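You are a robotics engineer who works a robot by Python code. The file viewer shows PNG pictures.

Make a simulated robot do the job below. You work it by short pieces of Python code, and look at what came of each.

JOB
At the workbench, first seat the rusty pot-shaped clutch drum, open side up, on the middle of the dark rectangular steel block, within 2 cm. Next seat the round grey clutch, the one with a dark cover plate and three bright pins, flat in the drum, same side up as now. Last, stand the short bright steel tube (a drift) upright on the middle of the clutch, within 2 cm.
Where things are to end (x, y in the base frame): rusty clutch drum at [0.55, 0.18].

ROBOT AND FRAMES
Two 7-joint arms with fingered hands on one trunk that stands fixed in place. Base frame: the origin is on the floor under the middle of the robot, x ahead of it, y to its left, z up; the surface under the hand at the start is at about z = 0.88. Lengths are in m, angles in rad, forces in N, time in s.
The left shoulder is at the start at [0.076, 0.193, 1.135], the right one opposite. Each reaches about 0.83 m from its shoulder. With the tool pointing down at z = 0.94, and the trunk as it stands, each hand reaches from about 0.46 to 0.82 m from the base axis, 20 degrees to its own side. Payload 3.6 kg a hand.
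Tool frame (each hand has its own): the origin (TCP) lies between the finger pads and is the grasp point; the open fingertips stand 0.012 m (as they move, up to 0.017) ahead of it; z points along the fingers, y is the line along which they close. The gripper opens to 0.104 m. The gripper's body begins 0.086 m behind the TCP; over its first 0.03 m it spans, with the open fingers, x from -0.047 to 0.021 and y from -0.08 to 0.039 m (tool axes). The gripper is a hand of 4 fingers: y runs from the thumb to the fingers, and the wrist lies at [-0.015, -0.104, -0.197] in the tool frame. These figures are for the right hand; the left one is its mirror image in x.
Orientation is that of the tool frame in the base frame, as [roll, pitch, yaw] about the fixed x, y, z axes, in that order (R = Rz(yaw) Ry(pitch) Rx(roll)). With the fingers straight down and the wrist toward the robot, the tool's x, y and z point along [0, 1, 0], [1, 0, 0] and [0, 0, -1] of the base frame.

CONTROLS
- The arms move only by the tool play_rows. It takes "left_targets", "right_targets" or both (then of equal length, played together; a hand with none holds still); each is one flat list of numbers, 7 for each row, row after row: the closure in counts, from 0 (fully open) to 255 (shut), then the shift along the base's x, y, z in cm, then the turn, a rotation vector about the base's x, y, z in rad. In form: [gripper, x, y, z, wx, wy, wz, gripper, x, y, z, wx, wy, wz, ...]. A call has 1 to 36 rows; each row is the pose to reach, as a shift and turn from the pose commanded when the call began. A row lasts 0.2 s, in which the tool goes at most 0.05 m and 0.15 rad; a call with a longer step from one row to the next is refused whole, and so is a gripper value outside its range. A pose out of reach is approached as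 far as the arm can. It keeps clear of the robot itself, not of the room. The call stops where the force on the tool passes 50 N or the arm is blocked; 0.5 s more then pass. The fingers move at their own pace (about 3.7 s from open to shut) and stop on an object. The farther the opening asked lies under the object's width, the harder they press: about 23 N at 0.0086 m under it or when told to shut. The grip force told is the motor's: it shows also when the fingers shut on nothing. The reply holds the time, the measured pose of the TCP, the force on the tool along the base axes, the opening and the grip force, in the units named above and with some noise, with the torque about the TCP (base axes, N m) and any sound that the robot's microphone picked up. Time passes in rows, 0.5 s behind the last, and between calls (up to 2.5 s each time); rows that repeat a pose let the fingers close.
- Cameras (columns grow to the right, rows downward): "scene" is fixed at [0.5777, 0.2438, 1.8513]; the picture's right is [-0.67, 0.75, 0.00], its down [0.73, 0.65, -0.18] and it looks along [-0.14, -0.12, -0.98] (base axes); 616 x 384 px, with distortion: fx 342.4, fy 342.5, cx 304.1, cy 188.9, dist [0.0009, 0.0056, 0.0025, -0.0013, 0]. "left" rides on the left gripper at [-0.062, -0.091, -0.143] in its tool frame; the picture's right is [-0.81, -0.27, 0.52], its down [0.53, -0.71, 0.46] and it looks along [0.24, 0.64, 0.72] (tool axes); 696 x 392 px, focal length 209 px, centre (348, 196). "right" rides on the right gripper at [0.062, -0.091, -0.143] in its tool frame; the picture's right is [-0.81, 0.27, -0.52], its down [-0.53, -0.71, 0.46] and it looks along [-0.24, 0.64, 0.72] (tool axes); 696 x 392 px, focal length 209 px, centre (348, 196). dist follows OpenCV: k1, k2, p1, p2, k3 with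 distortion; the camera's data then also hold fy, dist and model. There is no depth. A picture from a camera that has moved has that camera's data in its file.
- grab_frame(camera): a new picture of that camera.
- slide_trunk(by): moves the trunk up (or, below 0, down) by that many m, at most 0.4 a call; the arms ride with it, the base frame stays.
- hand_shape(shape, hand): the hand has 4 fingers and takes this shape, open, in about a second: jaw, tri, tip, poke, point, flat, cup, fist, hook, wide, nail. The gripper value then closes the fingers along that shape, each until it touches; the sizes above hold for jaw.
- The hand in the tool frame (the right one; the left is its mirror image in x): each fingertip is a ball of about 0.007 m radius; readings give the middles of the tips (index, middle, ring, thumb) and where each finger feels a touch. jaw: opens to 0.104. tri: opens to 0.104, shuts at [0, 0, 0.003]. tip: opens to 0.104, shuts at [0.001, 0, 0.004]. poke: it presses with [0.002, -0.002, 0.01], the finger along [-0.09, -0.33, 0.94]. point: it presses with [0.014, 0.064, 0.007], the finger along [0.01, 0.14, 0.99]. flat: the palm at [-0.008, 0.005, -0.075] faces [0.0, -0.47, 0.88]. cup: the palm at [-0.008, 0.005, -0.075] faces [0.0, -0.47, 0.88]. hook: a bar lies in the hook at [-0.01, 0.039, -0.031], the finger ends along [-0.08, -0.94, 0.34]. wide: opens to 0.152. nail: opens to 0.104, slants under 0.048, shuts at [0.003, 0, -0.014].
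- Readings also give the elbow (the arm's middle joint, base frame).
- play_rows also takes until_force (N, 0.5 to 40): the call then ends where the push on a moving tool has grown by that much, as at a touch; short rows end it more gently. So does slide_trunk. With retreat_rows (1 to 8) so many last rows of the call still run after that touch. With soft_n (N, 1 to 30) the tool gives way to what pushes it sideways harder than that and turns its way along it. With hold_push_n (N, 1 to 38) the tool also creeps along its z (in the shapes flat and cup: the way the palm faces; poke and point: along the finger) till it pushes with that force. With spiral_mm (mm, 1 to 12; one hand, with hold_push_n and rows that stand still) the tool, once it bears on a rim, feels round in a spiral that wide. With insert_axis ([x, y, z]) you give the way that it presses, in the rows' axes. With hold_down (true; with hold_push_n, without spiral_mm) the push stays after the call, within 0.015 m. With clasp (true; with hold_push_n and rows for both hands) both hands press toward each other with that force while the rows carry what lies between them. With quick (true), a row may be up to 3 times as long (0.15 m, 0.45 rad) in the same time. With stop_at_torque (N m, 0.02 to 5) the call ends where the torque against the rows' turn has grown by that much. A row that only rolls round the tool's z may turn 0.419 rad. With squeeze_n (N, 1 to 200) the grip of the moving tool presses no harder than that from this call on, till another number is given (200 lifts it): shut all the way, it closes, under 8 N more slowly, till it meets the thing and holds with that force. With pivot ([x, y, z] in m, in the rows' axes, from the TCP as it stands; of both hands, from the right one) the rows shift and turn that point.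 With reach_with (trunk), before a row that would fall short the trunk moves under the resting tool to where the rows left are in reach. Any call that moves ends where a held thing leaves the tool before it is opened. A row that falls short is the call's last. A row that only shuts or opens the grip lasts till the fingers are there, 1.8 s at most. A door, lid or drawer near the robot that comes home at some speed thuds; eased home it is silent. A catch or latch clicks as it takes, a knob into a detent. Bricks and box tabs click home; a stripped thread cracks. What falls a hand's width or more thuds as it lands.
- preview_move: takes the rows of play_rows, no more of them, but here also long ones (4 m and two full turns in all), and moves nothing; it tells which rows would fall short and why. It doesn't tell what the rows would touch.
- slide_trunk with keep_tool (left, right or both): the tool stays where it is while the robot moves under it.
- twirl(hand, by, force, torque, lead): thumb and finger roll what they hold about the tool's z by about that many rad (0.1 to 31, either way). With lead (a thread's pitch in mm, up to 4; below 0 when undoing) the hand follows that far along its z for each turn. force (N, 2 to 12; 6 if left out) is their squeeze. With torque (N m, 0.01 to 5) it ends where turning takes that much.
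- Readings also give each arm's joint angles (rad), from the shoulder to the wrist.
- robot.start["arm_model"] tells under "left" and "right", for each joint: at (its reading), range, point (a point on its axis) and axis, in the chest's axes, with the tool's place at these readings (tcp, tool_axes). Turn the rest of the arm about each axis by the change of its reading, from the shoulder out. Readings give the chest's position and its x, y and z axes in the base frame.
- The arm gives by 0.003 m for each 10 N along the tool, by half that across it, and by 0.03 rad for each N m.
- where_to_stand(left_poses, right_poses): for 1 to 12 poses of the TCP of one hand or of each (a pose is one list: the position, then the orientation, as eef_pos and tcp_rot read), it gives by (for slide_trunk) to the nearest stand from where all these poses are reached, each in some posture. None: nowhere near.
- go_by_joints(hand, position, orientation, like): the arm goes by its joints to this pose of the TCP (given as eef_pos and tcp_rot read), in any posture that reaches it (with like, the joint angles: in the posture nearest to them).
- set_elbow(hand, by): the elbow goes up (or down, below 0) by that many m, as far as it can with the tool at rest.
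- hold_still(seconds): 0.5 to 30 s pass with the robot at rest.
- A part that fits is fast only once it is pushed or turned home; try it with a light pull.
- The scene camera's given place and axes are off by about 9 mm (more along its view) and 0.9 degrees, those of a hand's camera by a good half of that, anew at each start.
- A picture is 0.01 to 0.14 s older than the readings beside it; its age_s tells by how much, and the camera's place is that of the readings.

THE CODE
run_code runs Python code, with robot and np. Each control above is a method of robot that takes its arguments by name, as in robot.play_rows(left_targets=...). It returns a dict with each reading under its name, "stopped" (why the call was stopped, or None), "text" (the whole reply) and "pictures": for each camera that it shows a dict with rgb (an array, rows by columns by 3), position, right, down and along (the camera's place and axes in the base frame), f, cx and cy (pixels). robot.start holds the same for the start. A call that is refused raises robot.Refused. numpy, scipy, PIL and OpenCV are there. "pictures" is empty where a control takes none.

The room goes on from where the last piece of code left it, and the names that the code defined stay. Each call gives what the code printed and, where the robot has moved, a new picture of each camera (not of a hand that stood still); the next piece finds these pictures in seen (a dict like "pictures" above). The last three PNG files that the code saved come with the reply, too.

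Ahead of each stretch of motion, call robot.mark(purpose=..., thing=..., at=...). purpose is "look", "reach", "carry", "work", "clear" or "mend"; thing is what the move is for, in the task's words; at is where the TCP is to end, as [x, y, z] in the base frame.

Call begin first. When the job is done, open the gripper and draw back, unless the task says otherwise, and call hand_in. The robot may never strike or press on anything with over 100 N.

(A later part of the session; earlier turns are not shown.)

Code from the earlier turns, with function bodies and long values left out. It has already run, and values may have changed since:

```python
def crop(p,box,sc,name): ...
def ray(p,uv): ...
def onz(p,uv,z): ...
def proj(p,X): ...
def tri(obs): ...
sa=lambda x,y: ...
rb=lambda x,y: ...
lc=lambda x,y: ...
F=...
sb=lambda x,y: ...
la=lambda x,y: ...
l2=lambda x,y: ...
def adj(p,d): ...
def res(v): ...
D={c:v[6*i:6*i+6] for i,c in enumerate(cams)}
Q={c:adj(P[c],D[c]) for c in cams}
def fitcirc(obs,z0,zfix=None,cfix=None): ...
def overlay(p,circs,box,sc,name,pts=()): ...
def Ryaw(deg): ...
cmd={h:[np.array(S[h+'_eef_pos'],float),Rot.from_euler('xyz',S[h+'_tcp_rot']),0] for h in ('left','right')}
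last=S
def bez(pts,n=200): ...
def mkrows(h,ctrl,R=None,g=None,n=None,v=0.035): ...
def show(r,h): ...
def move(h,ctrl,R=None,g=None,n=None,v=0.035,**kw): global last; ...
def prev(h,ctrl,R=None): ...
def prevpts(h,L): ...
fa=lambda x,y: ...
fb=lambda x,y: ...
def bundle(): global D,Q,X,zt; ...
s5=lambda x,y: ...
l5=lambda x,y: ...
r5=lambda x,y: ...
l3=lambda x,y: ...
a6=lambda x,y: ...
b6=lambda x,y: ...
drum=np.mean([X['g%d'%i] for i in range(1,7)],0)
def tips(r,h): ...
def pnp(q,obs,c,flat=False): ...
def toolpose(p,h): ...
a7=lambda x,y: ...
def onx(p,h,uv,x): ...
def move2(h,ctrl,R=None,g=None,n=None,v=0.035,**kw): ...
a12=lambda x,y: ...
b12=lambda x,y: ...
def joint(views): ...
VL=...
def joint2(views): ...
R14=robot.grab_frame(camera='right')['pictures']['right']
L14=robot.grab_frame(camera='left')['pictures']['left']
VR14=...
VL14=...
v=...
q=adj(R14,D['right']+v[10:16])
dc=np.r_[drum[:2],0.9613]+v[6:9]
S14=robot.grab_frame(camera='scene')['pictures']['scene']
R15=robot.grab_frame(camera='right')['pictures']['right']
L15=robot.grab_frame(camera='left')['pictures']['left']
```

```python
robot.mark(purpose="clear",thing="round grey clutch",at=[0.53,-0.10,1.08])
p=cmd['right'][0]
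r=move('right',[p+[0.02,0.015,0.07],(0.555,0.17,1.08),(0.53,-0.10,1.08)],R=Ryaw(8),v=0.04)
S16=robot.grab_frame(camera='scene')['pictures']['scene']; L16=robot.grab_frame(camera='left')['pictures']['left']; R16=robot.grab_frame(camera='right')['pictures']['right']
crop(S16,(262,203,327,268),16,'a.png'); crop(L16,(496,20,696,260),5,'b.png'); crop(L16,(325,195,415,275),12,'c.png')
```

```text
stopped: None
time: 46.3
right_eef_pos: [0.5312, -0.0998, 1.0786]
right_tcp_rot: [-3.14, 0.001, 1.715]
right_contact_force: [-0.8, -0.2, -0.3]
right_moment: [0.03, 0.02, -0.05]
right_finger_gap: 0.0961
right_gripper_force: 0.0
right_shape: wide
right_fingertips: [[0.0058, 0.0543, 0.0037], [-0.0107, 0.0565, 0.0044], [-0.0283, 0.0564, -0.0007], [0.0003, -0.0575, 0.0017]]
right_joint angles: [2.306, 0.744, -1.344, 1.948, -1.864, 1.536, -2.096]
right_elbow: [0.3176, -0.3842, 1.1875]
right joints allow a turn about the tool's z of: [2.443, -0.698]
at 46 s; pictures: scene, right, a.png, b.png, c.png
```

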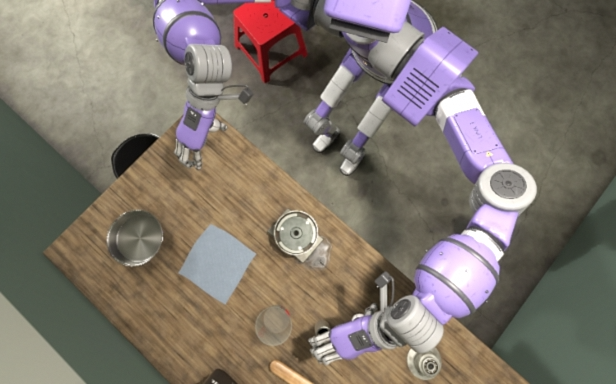

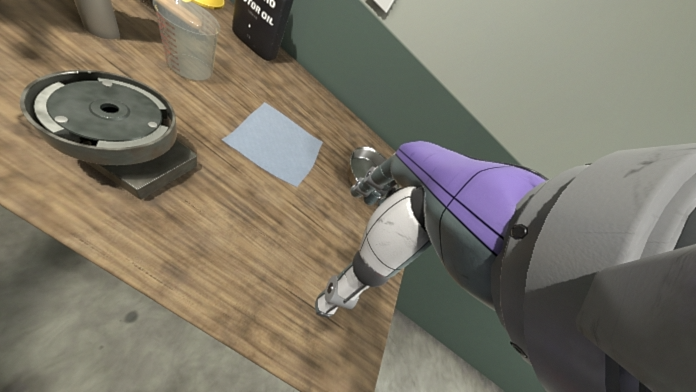

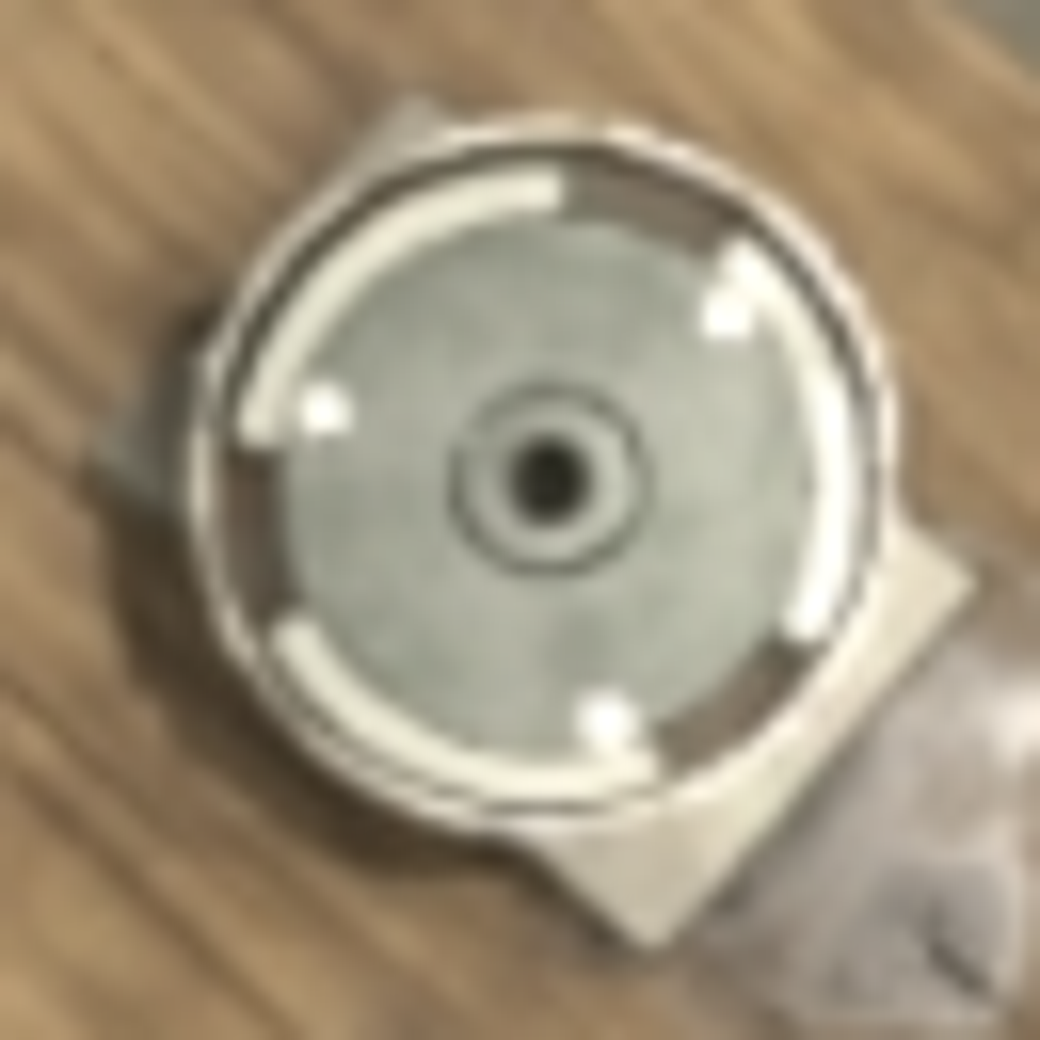

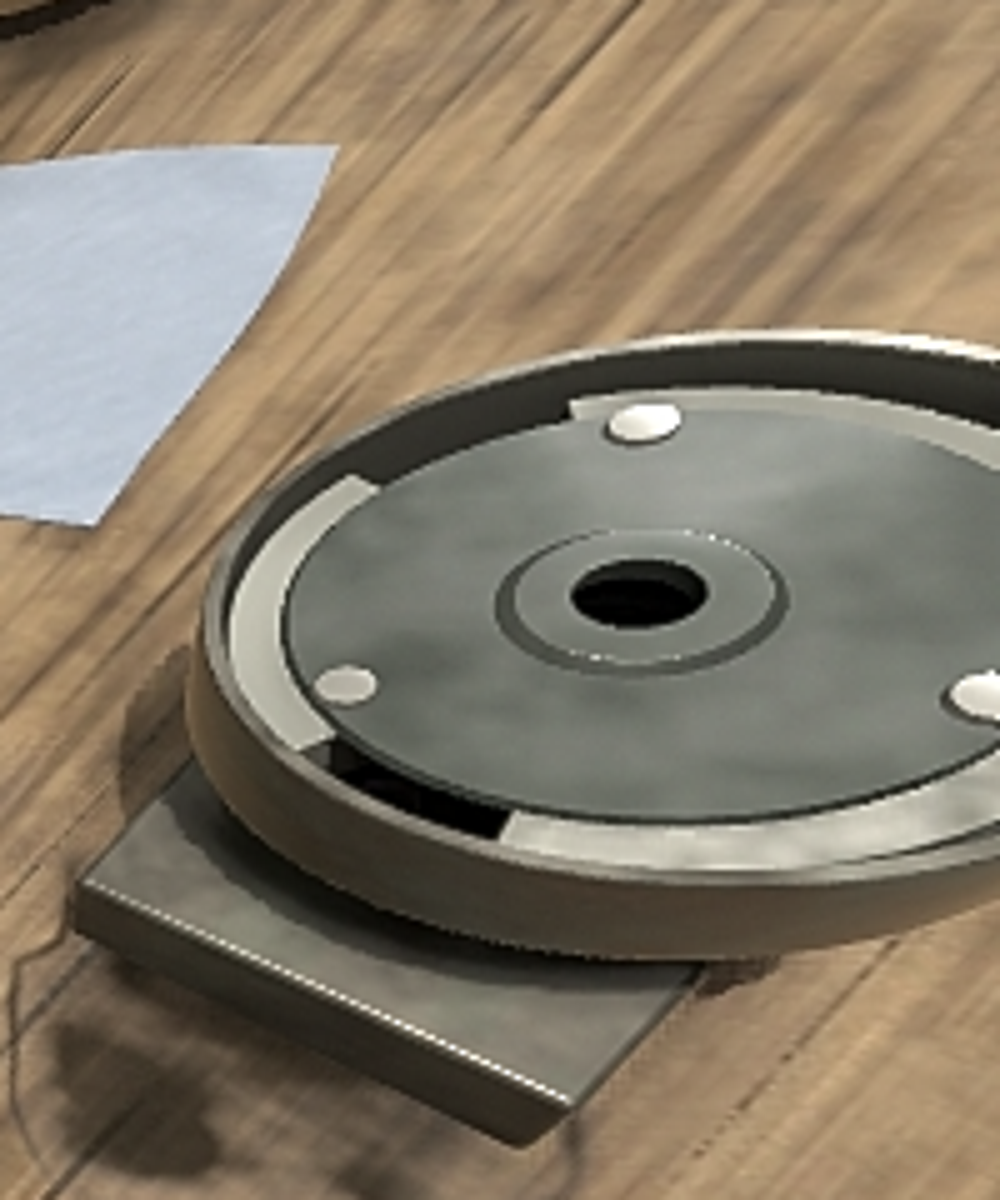

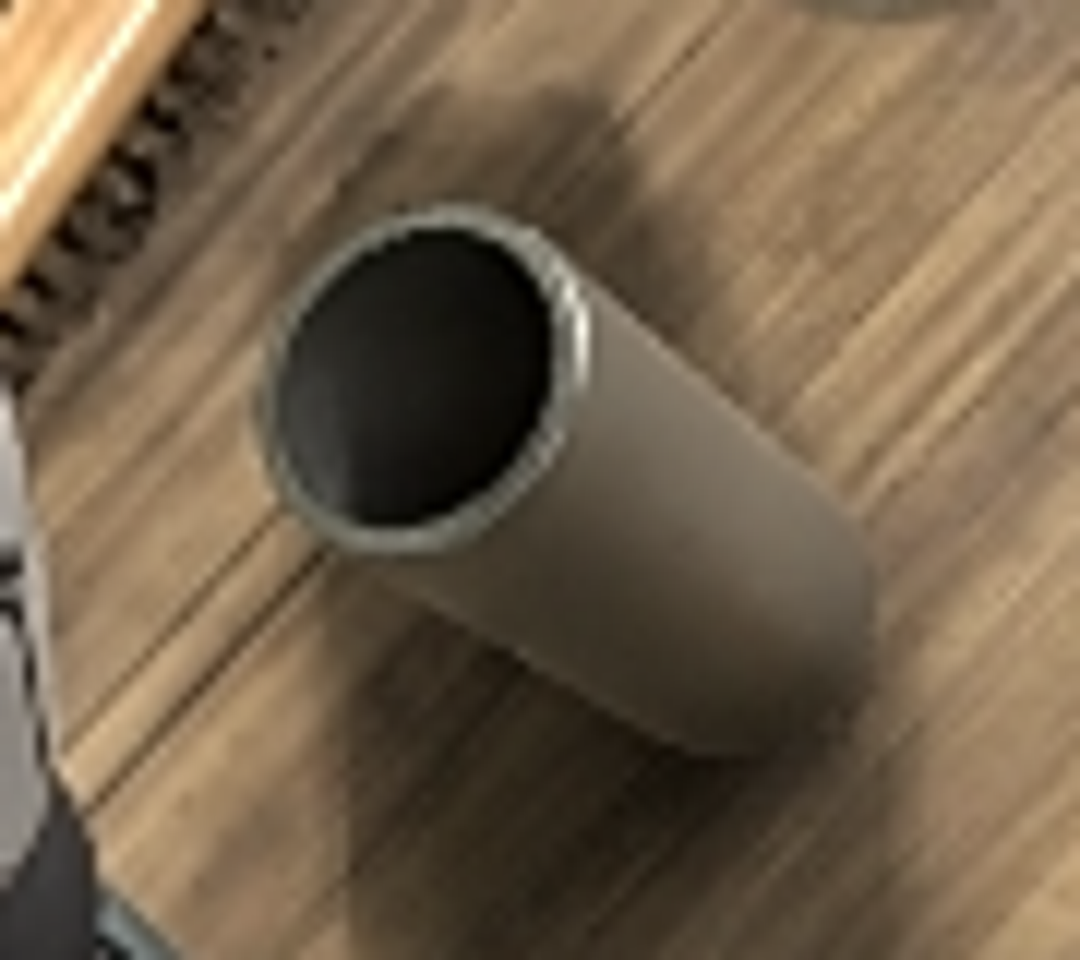

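```python
qs=adj(S16,D['scene'])
VS=(S16,'scene',{k:s5(*a) for k,a in dict(clutch=(549,481),pin1=(606,720),pin2=(728,314),pin3=(322,408)).items()},[],{k:s5(*a) for k,a in dict(B=(978,582),C=(652,950),A=(420,88)).items()})
VL16=(L16,'left',{k:b12(*a) for k,a in dict(sh3=(353,472),sh6=(568,401),sh1=(296,752),pin1=(345,685),pin3=(645,421),clutch=(638,593)).items()},[],VL[4])
vc=joint([VS,VL16])
print('drum',fitcirc([(qs,s5(*a)) for a in [(545,128),(790,228),(888,470),(790,720),(545,822),(295,718),(200,475),(298,232)]],0.962,zfix=0.962))
c16=lambda x,y:(325+x/12,195+y/12)
ql=Q['L5']
print('tube',tri([(ql,c16(421,380))]+[(Q[c],uv) for c,uv in F['tube'].items()]))
print(fitcirc([(ql,c16(*a)) for a in [(253,410),(300,275),(440,202),(545,235),(592,335),(545,470),(390,559),(290,510)]],0.968,zfix=0.968))
print(fitcirc([(ql,c16(*a)) for a in [(278,405),(320,290),(440,229),(520,255),(558,345),(510,460),(385,528),(305,490)]],0.968,zfix=0.968))
RT=Ryaw(-5)
prevpts('left',[((0.6846,0.392,1.0),RT),((0.6846,0.392,0.945),RT),((0.6846,0.392,1.05),RT),((0.544,0.178,1.06),Ryaw(-20)),((0.544,0.178,1.02),Ryaw(-20))])
prevpts('left',[((0.6846,0.392,1.0),Ryaw(-20)),((0.6846,0.392,0.945),Ryaw(-20))])
print('cup',tri([(Q['scene'],sa(368,934)),(Q['right'],rb(650,247)),(Q['left'],lc(249,334))]))
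```

```text
[0.5453 0.181  0.9605] off [-0.0049 -0.0008] rot [-0.3 -0.5 20.4] up [-0.009  0.005  1.   ] [-0.0001 -0.0001 -0.0001  0.0002 -0.0006 -0.0002 -0.0004  0.0002  0.0001
 -0.0004 -0.0013 -0.0001] 2.7596772533693184
drum (array([0.5446, 0.1803, 0.9615, 0.0558]), np.float64(0.0002))
tube (array([0.68469564, 0.39548825, 0.96728333]), [array([ 0.1, -0.3]), array([-0.1, -0.1]), array([0.1, 0.5]), array([-0.5,  0.1])])
(array([0.6852, 0.3957, 0.9681, 0.0207]), np.float64(0.0005))
(array([ 0.6855,  0.396 , -0.2829,  0.0172]), np.float64(0.0005))
every row is in reach
left fingertips at the last pose, as now bent (base frame): [[0.613, 0.146, 1.029], [0.62, 0.162, 1.028], [0.627, 0.177, 1.032], [0.471, 0.204, 1.03]]
every row is in reach
left fingertips at the last pose, as now bent (base frame): [[0.754, 0.36, 0.954], [0.761, 0.376, 0.953], [0.767, 0.391, 0.957], [0.611, 0.418, 0.955]]
cup (array([0.7488395 , 0.29061867, 0.97125337]), [array([ 0.4, -0.7]), array([1.6, 0.8]), array([-1.2,  0. ])])
at 46 s; pictures: scene
```

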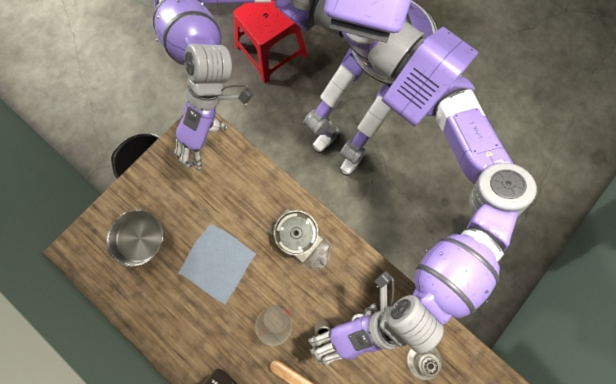

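```python
RT=Ryaw(-12); tube=np.array([0.685,0.3956]); tt=tube-RT.apply([0.001,0,0])[:2]
robot.mark(purpose="reach",thing="short bright steel tube",at=[float(tt[0]),float(tt[1]),0.946])
r=robot.hand_shape(shape='tri',hand='left'); show(r,'left'); cmd['left'][2]=0
r=move('left',[(*tt,1.04),(*tt,1.01),(*tt,0.946)],R=RT,g=80,n=9)
```

```text
stopped: None
time: 47.2
left_eef_pos: [0.6299, 0.4001, 1.0503]
left_tcp_rot: [3.139, -0.001, 1.229]
left_contact_force: [0.5, 0.6, 0.3]
left_moment: [0.0, 0.0, -0.02]
left_finger_gap: 0.0962
left_gripper_force: 0.0
left_shape: tri
left_fingertips: [[-0.0092, 0.0596, 0.0018], [0.0095, 0.0607, 0.003], [0.0251, -0.007, -0.0524], [-0.0015, -0.0606, 0.002]]
left_joint angles: [-0.456, 2.164, 0.96, 1.126, 2.105, -0.99, -0.344]
left_elbow: [0.2458, 0.4405, 1.2265]
stopped: None
time: 49.5
left_eef_pos: [0.685, 0.3927, 0.9464]
left_tcp_rot: [-3.138, -0.001, 1.362]
left_contact_force: [-0.6, -0.3, 0.5]
left_moment: [0.0, -0.02, 0.01]
left_finger_gap: 0.0694
left_gripper_force: 0.1
left_shape: tri
left_fingertips: [[-0.0081, 0.0422, 0.0039], [0.0088, 0.0423, 0.0039], [0.0247, -0.007, -0.0554], [0.0008, -0.0419, 0.0037]]
left_joint angles: [-0.737, 2.316, 0.955, 0.935, 2.143, -0.761, -0.286]
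left_elbow: [0.2986, 0.4089, 1.1843]
left joints allow a turn about the tool's z of: [0.349, -1.396]
at 50 s; pictures: scene, left
```

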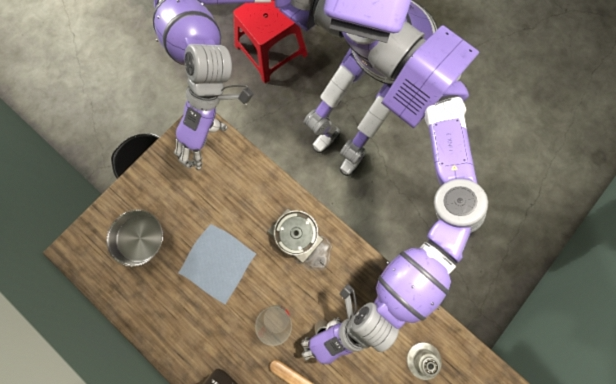

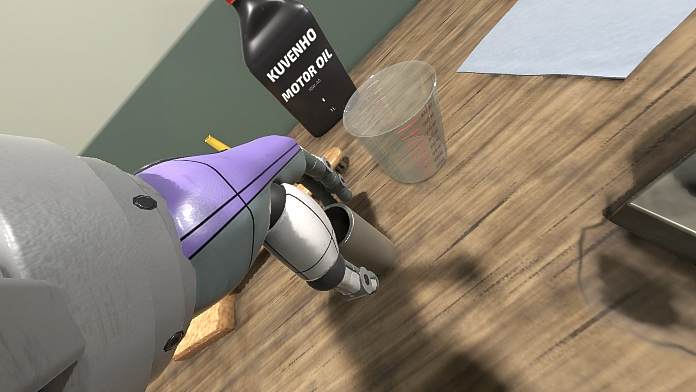

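```python
L17=seen['left']
r=move2('left',[cmd['left'][0]+[0.0003,0.0015,0]],g=200,n=7,squeeze_n=14)
L18=robot.grab_frame(camera='left')['pictures']['left']
for p,n in ((L17,'a.png'),(L18,'b.png')): overlay(adj(p,D['left']),[(*tube,0.9675,0.0205),(*tube,0.878,0.0205)],(295,160,415,310),8,n)
```

```text
stopped: None
time: 52.0
left_eef_pos: [0.6851, 0.3947, 0.9458]
left_tcp_rot: [-3.141, -0.003, 1.371]
left_contact_force: [-0.7, -0.6, 1.2]
left_moment: [-0.01, 0.02, 0.01]
left_finger_gap: 0.0334
left_gripper_force: 13.7
left_shape: tri
left_fingertips: [[-0.0088, 0.0214, 0.0042], [0.0093, 0.0235, 0.0032], [0.0248, -0.0049, -0.0645], [-0.0019, -0.0262, 0.0029]]
left_touch: [[-0.0072, 0.0174, 0.0038], [0.0082, 0.0183, 0.0043], -, [0.0, -0.0213, 0.003]]
left_joint angles: [-0.738, 2.316, 0.953, 0.932, 2.143, -0.756, -0.279]
left_elbow: [0.2986, 0.4089, 1.1843]
left joints allow a turn about the tool's z of: [0.349, -1.396]
at 52 s; pictures: scene, left, a.png, b.png
```

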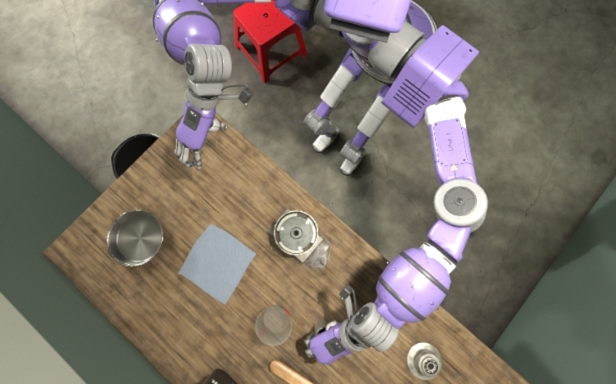

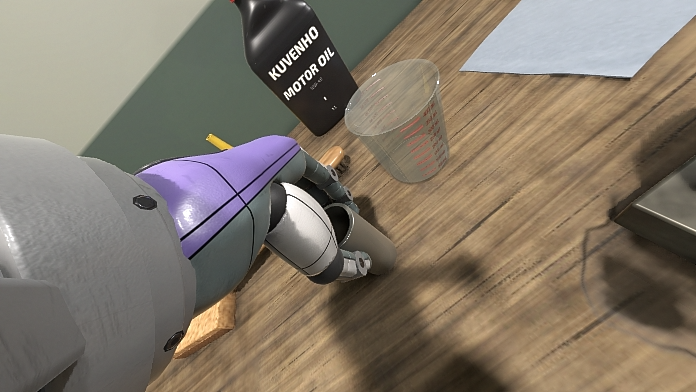

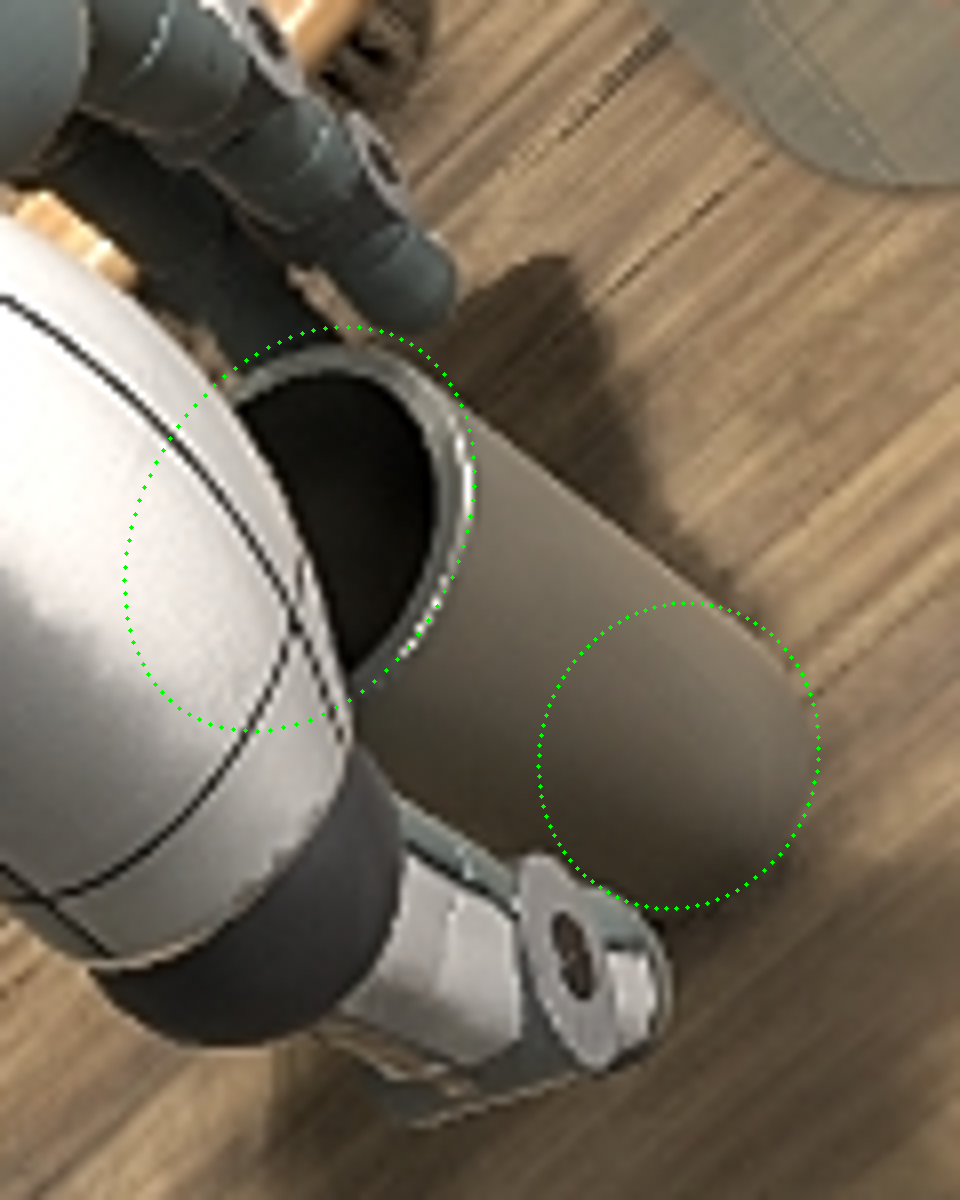

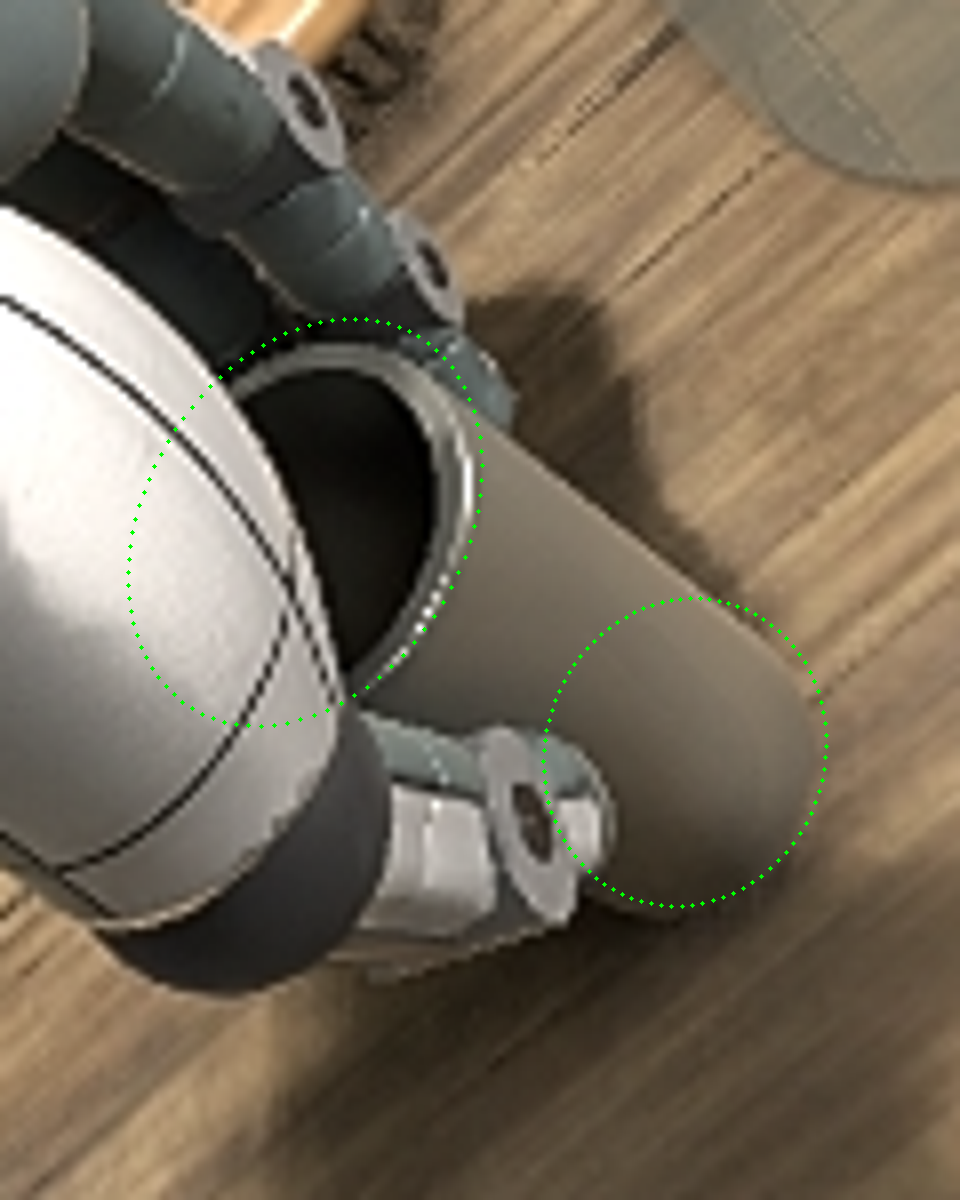

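```python
RE=Ryaw(-20); cl2=vc[:2].copy(); te=cl2-RE.apply([0.0005,-0.0012,0])[:2]
robot.mark(purpose="carry",thing="short bright steel tube",at=[float(te[0]),float(te[1]),1.026])
p=cmd['left'][0]
ctrl=[(p[0],p[1],1.08),(0.675,0.385,1.08),(te[0]+0.01,te[1]+0.02,1.075),(*te,1.038)]
r=move('left',ctrl,R=RE,v=0.03)
L19=robot.grab_frame(camera='left')['pictures']['left']; R19=robot.grab_frame(camera='right')['pictures']['right']
crop(L19,(300,170,450,320),8,'a.png'); crop(R19,(10,0,210,170),6,'b.png'); crop(R16,(10,0,210,170),6,'c.png')
```

```text
stopped: None
time: 55.9
left_eef_pos: [0.5459, 0.1811, 1.0376]
left_tcp_rot: [3.138, 0.002, 1.231]
left_contact_force: [-0.3, 0.0, -3.4]
left_moment: [0.03, 0.02, -0.03]
left_finger_gap: 0.0322
left_gripper_force: 13.7
left_shape: tri
left_fingertips: [[-0.0088, 0.0214, 0.0042], [0.0093, 0.0235, 0.0032], [0.025, -0.0042, -0.0659], [0.0001, -0.0259, 0.0032]]
left_touch: [[-0.0074, 0.0169, 0.0042], [0.0081, 0.0185, 0.0043], -, [0.0007, -0.0212, 0.0025]]
left_joint angles: [-0.159, 2.293, 0.756, 1.932, 1.669, -0.764, 0.654]
left_elbow: [0.2339, 0.4116, 1.2911]
left joints allow a turn about the tool's z of: [1.745, -1.396]
at 56 s; pictures: scene, left, a.png, b.png, c.png
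```

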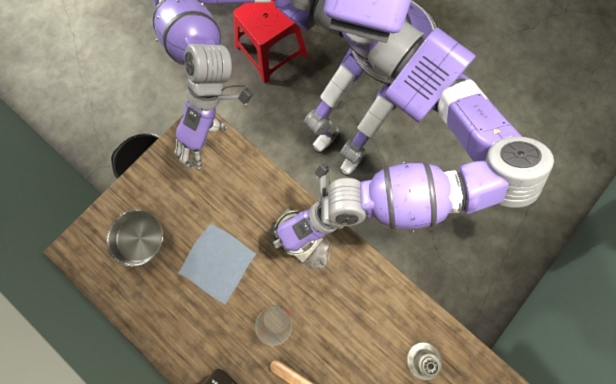

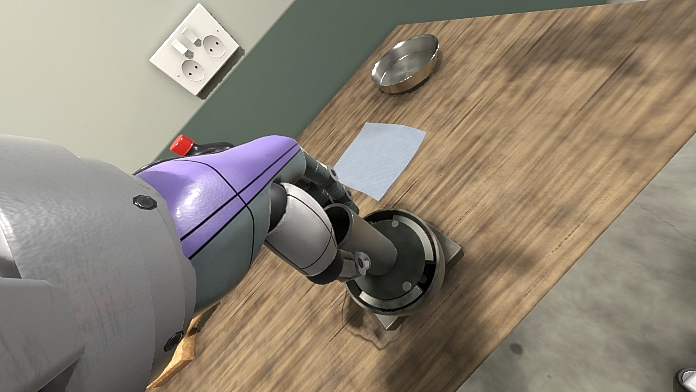

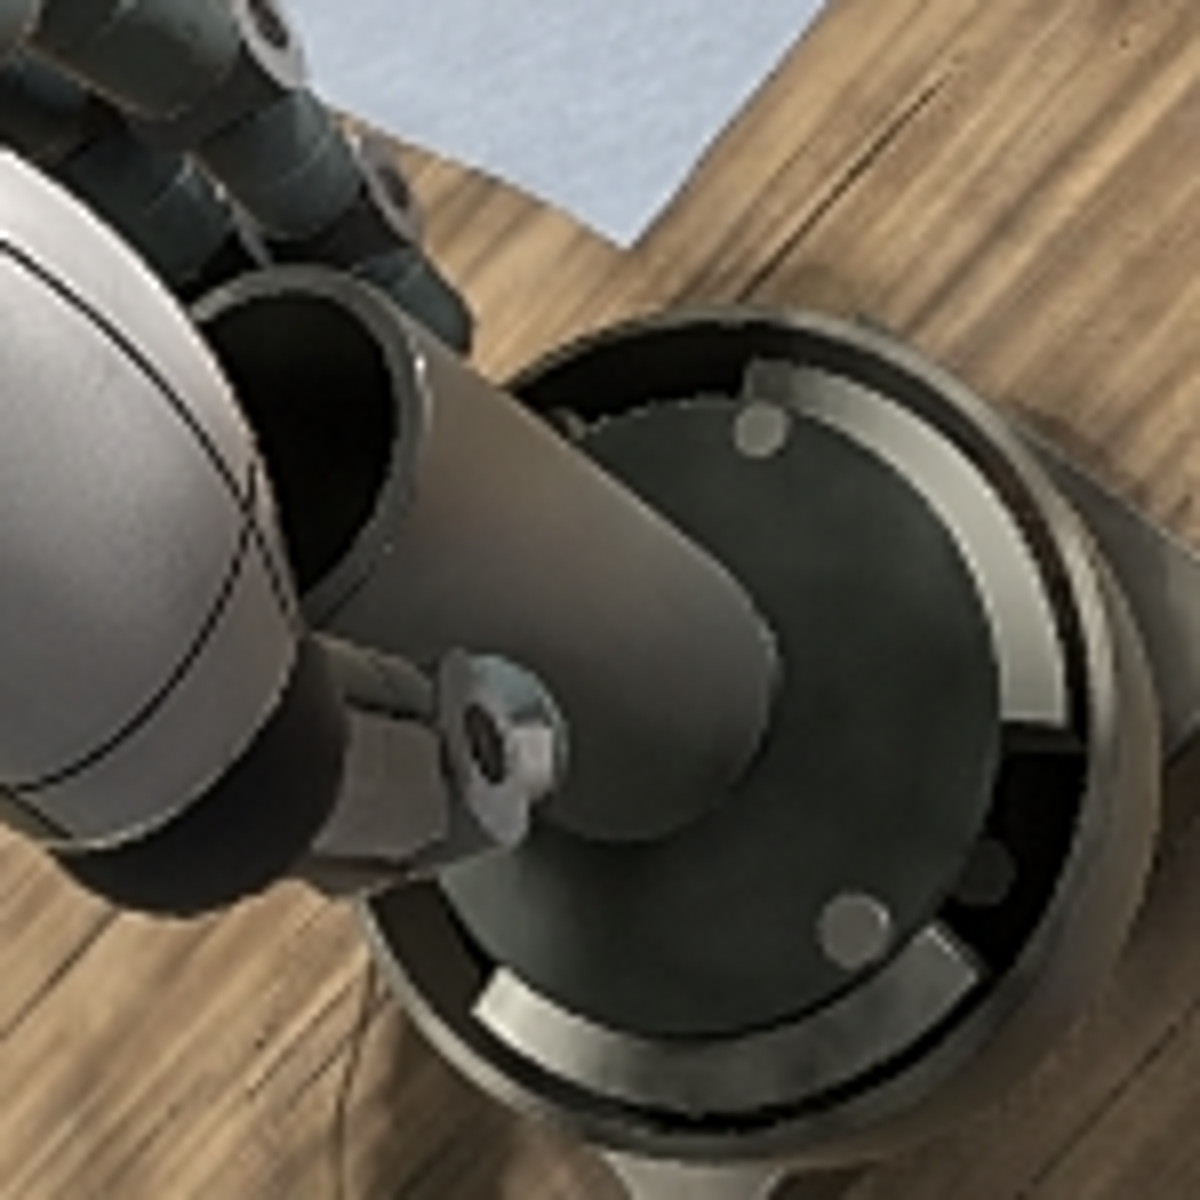

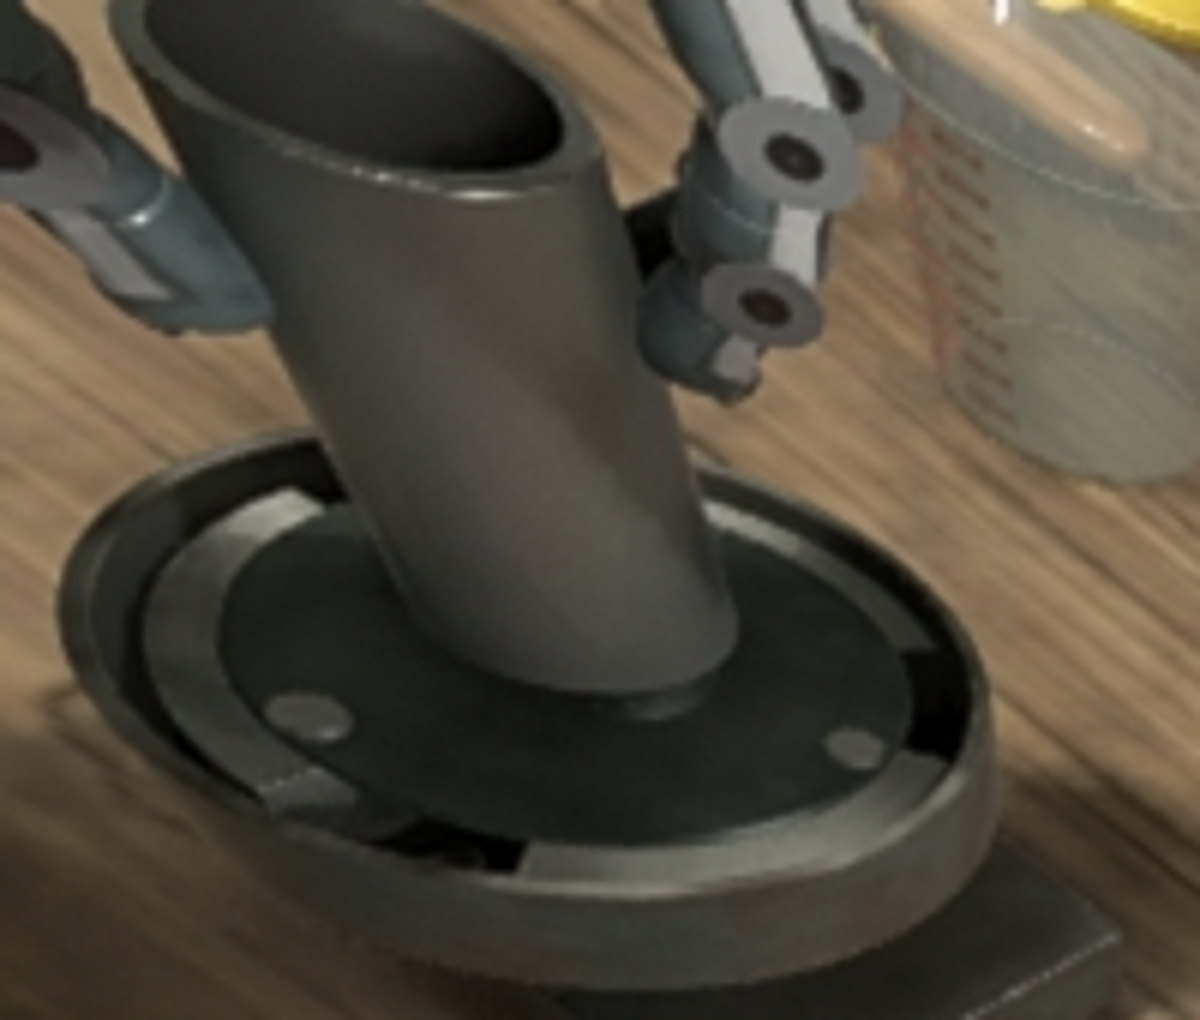

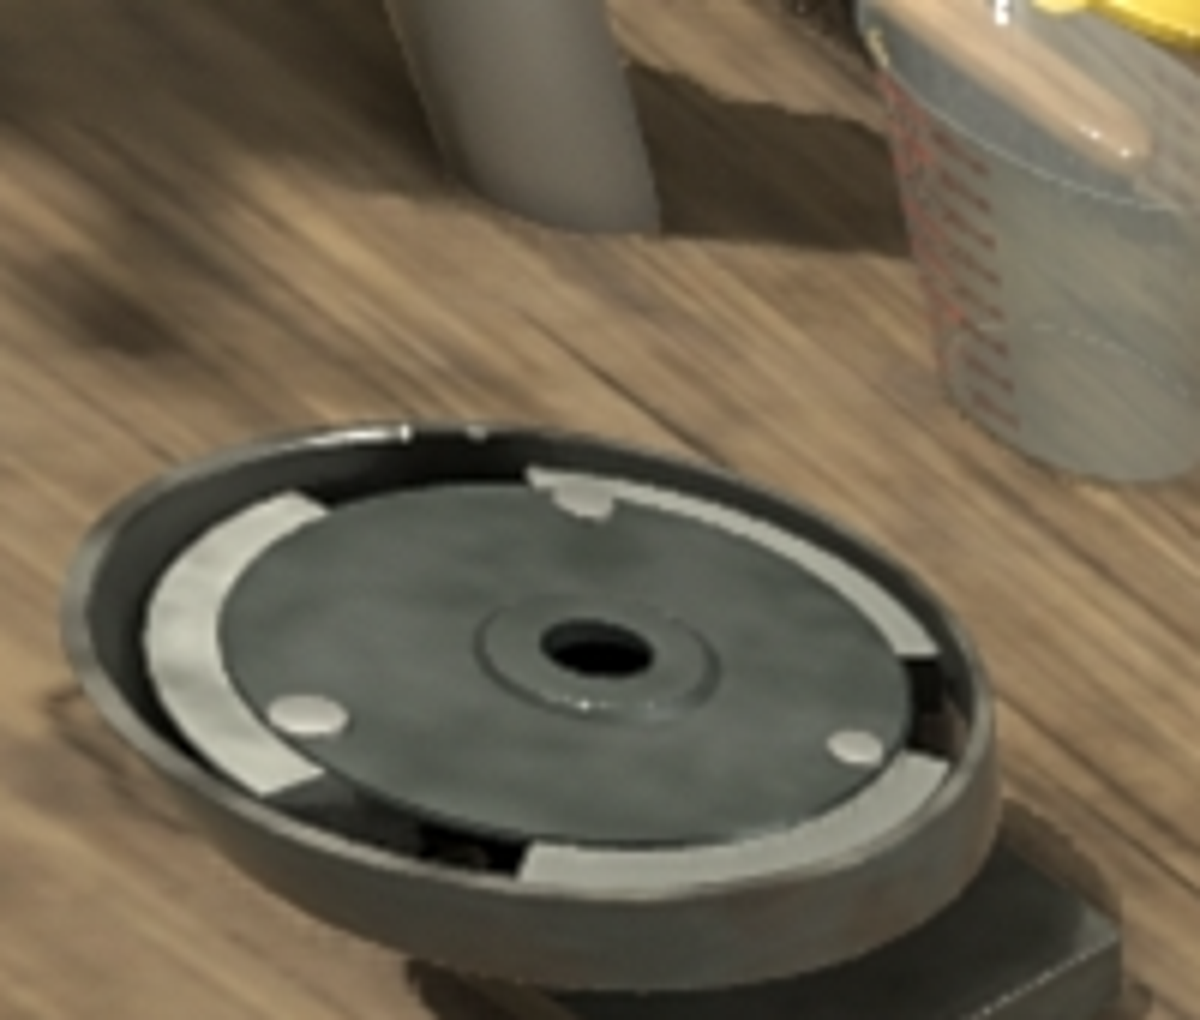

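```python
a19=lambda x,y:(300+x/8,170+y/8); b19=lambda x,y:(10+x/6,y/6)
V1=(L19,'left',{k:a19(*a) for k,a in dict(pin3=(760,430),pin2=(854,931),sh5=(1066,725),sh4=(983,974),sh2=(471,1014),sh6=(747,359)).items()},[],{})
V2=(R19,'right',{k:b19(*a) for k,a in dict(pin3=(855,747),pin2=(308,715),pin1=(583,499),clutch=(597,647),sh5=(519,877),sh4=(263,797),sh2=(291,490),sh1=(527,466),sh3=(938,654),sh6=(949,762)).items()},[],{})
v=joint([V1,V2]); q1=adj(L19,D['left']+v[6:12]); q2=adj(R19,D['right']+v[12:18])
bot=[(q1,a19(*a)) for a in [(755,612),(778,680),(760,750),(715,810),(640,843),(570,832)]]+[(q2,b19(*a)) for a in [(440,640),(520,682),(610,695),(690,682),(735,640)]]
top=[(q1,a19(*a)) for a in [(200,298),(290,263),(380,295),(430,390),(408,520),(330,615)]]+[(q2,b19(*a)) for a in [(112,20),(170,98),(320,170),(480,200),(580,180),(598,140),(540,65),(440,8)]]
fb_,e=fitcirc(bot,0.968); ft,e2=fitcirc(top,1.058); print(fb_,e,ft,e2,'off',fb_[:3]-v[:3],ft[:3]-v[:3])
overlay(q2,[(*v[:2],fb_[2],0.0203),(*v[:2],ft[2],0.0203)],(10,0,210,170),6,'a.png')
overlay(q1,[(*v[:2],fb_[2],0.0203),(*v[:2],ft[2],0.0203)],(300,170,450,320),8,'b.png')
```

```text
[0.546  0.1821 0.9597] off [-0.0042  0.0002] rot [ 0.4 -0.1 20.3] up [-0.001 -0.007  1.   ] [-0.0004 -0.0003  0.0009  0.0012 -0.0001  0.0009 -0.0001  0.0005 -0.0008
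  0.0007 -0.0024 -0.002 ] 2.114996588487884
[0.547  0.1849 0.9663 0.0205] 0.0007 [0.5477 0.185  1.0553 0.0207] 0.0006 off [0.00101794 0.00283558 0.00662594] [0.00171794 0.00293558 0.09562594]
at 56 s; pictures: a.png, b.png
```

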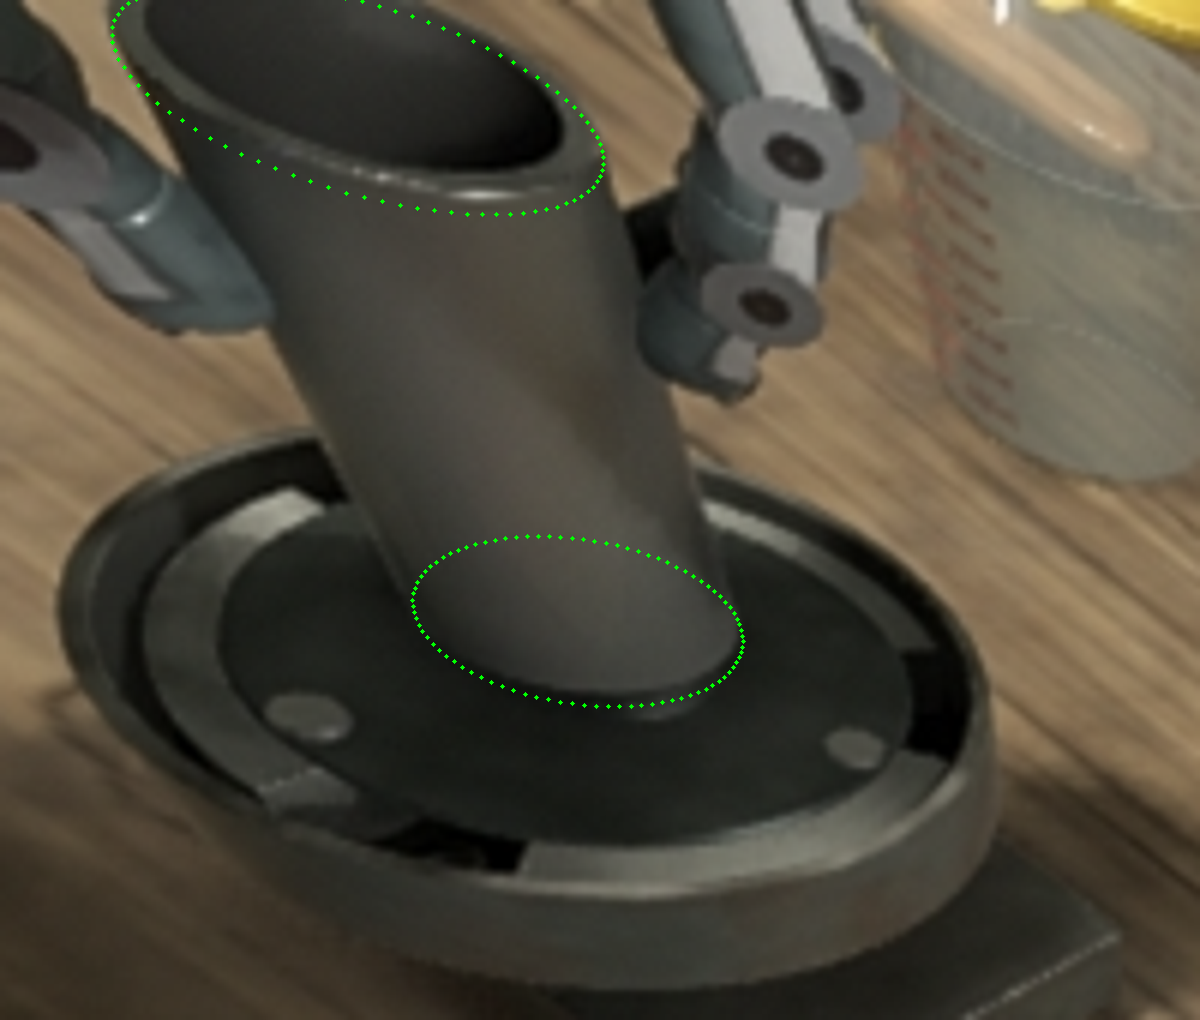

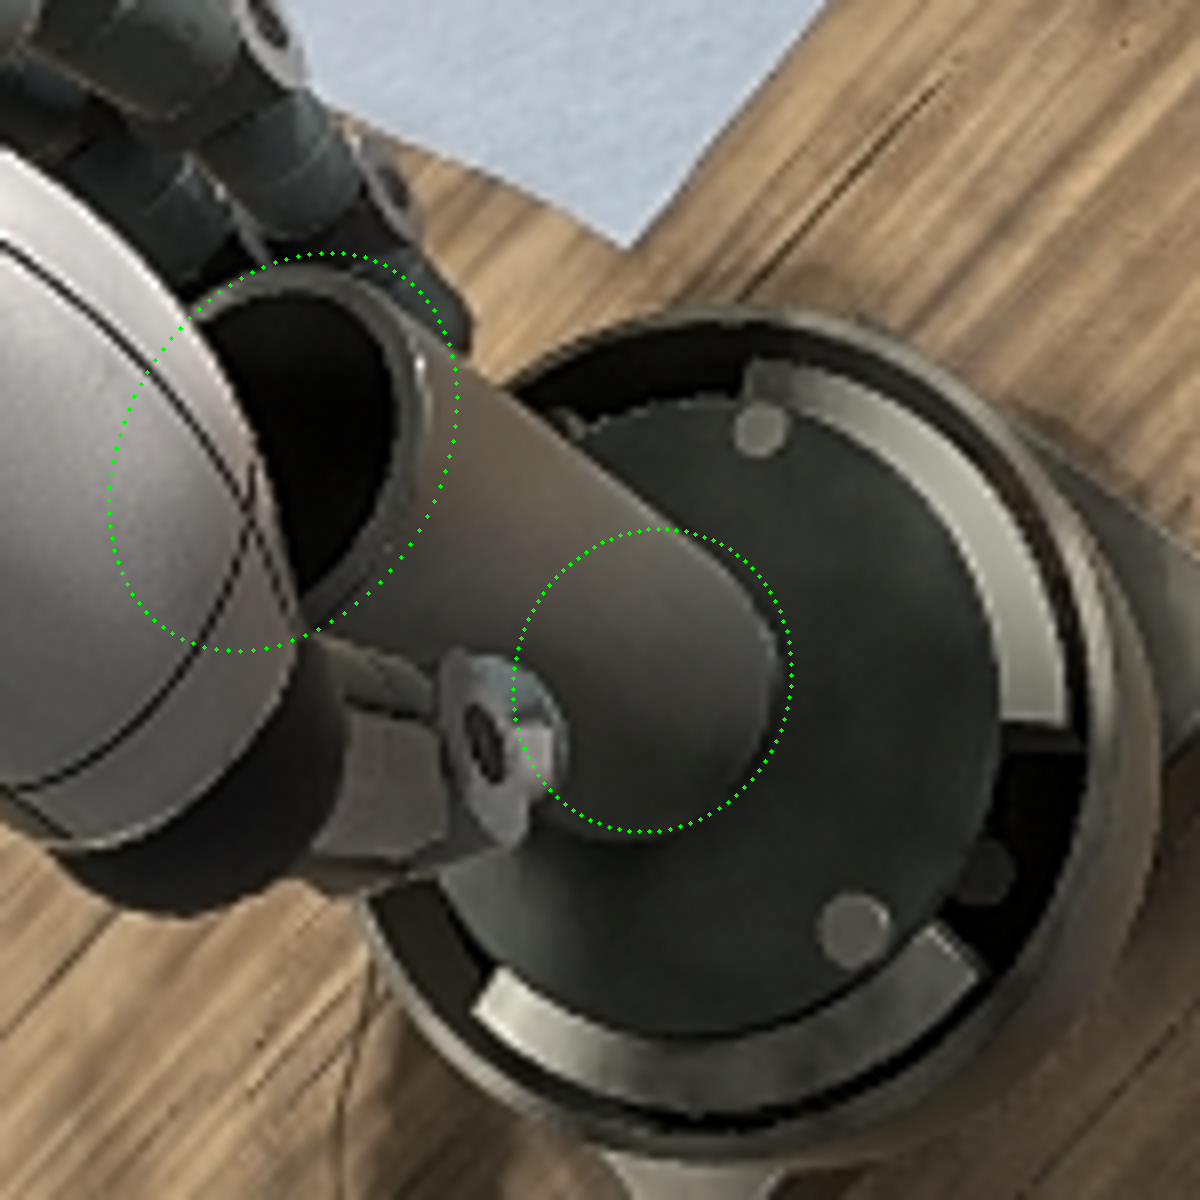

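```python
p=cmd['left'][0].copy(); te=p[:2]+[-0.0008,-0.0026]
r=move('left',[(*te,1.036),(*te,1.0265)],n=6,until_force=4)
L20=robot.grab_frame(camera='left')['pictures']['left']; R20=robot.grab_frame(camera='right')['pictures']['right']
q2b=dict(q2); q2b['rgb']=np.clip(R20['rgb']*1.6,0,255).astype(np.uint8)
overlay(q2b,[(*v[:2],0.9572,0.0203),(*v[:2],1.0462,0.0203)],(10,0,210,170),6,'a.png')
qq=adj(L20,D['left']+v[6:12]); qq['rgb']=np.clip(L20['rgb']*1.6,0,255).astype(np.uint8)
overlay(qq,[(*v[:2],0.9572,0.0203),(*v[:2],0.9572,0.043)],(300,170,450,320),8,'b.png')
```

```text
stopped: None
time: 57.4
left_eef_pos: [0.5456, 0.1784, 1.0278]
left_tcp_rot: [3.138, 0.002, 1.231]
left_contact_force: [-0.3, 0.0, 1.8]
left_moment: [0.0, -0.01, -0.02]
left_finger_gap: 0.0322
left_gripper_force: 14.0
left_shape: tri
left_fingertips: [[-0.0088, 0.0214, 0.0042], [0.0093, 0.0235, 0.0032], [0.025, -0.0042, -0.0659], [-0.0013, -0.0255, 0.0032]]
left_touch: [[-0.0075, 0.0165, 0.0039], [0.0077, 0.0185, 0.004], -, [0.0006, -0.0208, 0.002]]
left_joint angles: [-0.173, 2.304, 0.747, 1.941, 1.639, -0.742, 0.688]
left_elbow: [0.2403, 0.4106, 1.2912]
left joints allow a turn about the tool's z of: [1.745, -1.396]
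at 57 s; pictures: scene, left, a.png, b.png
```

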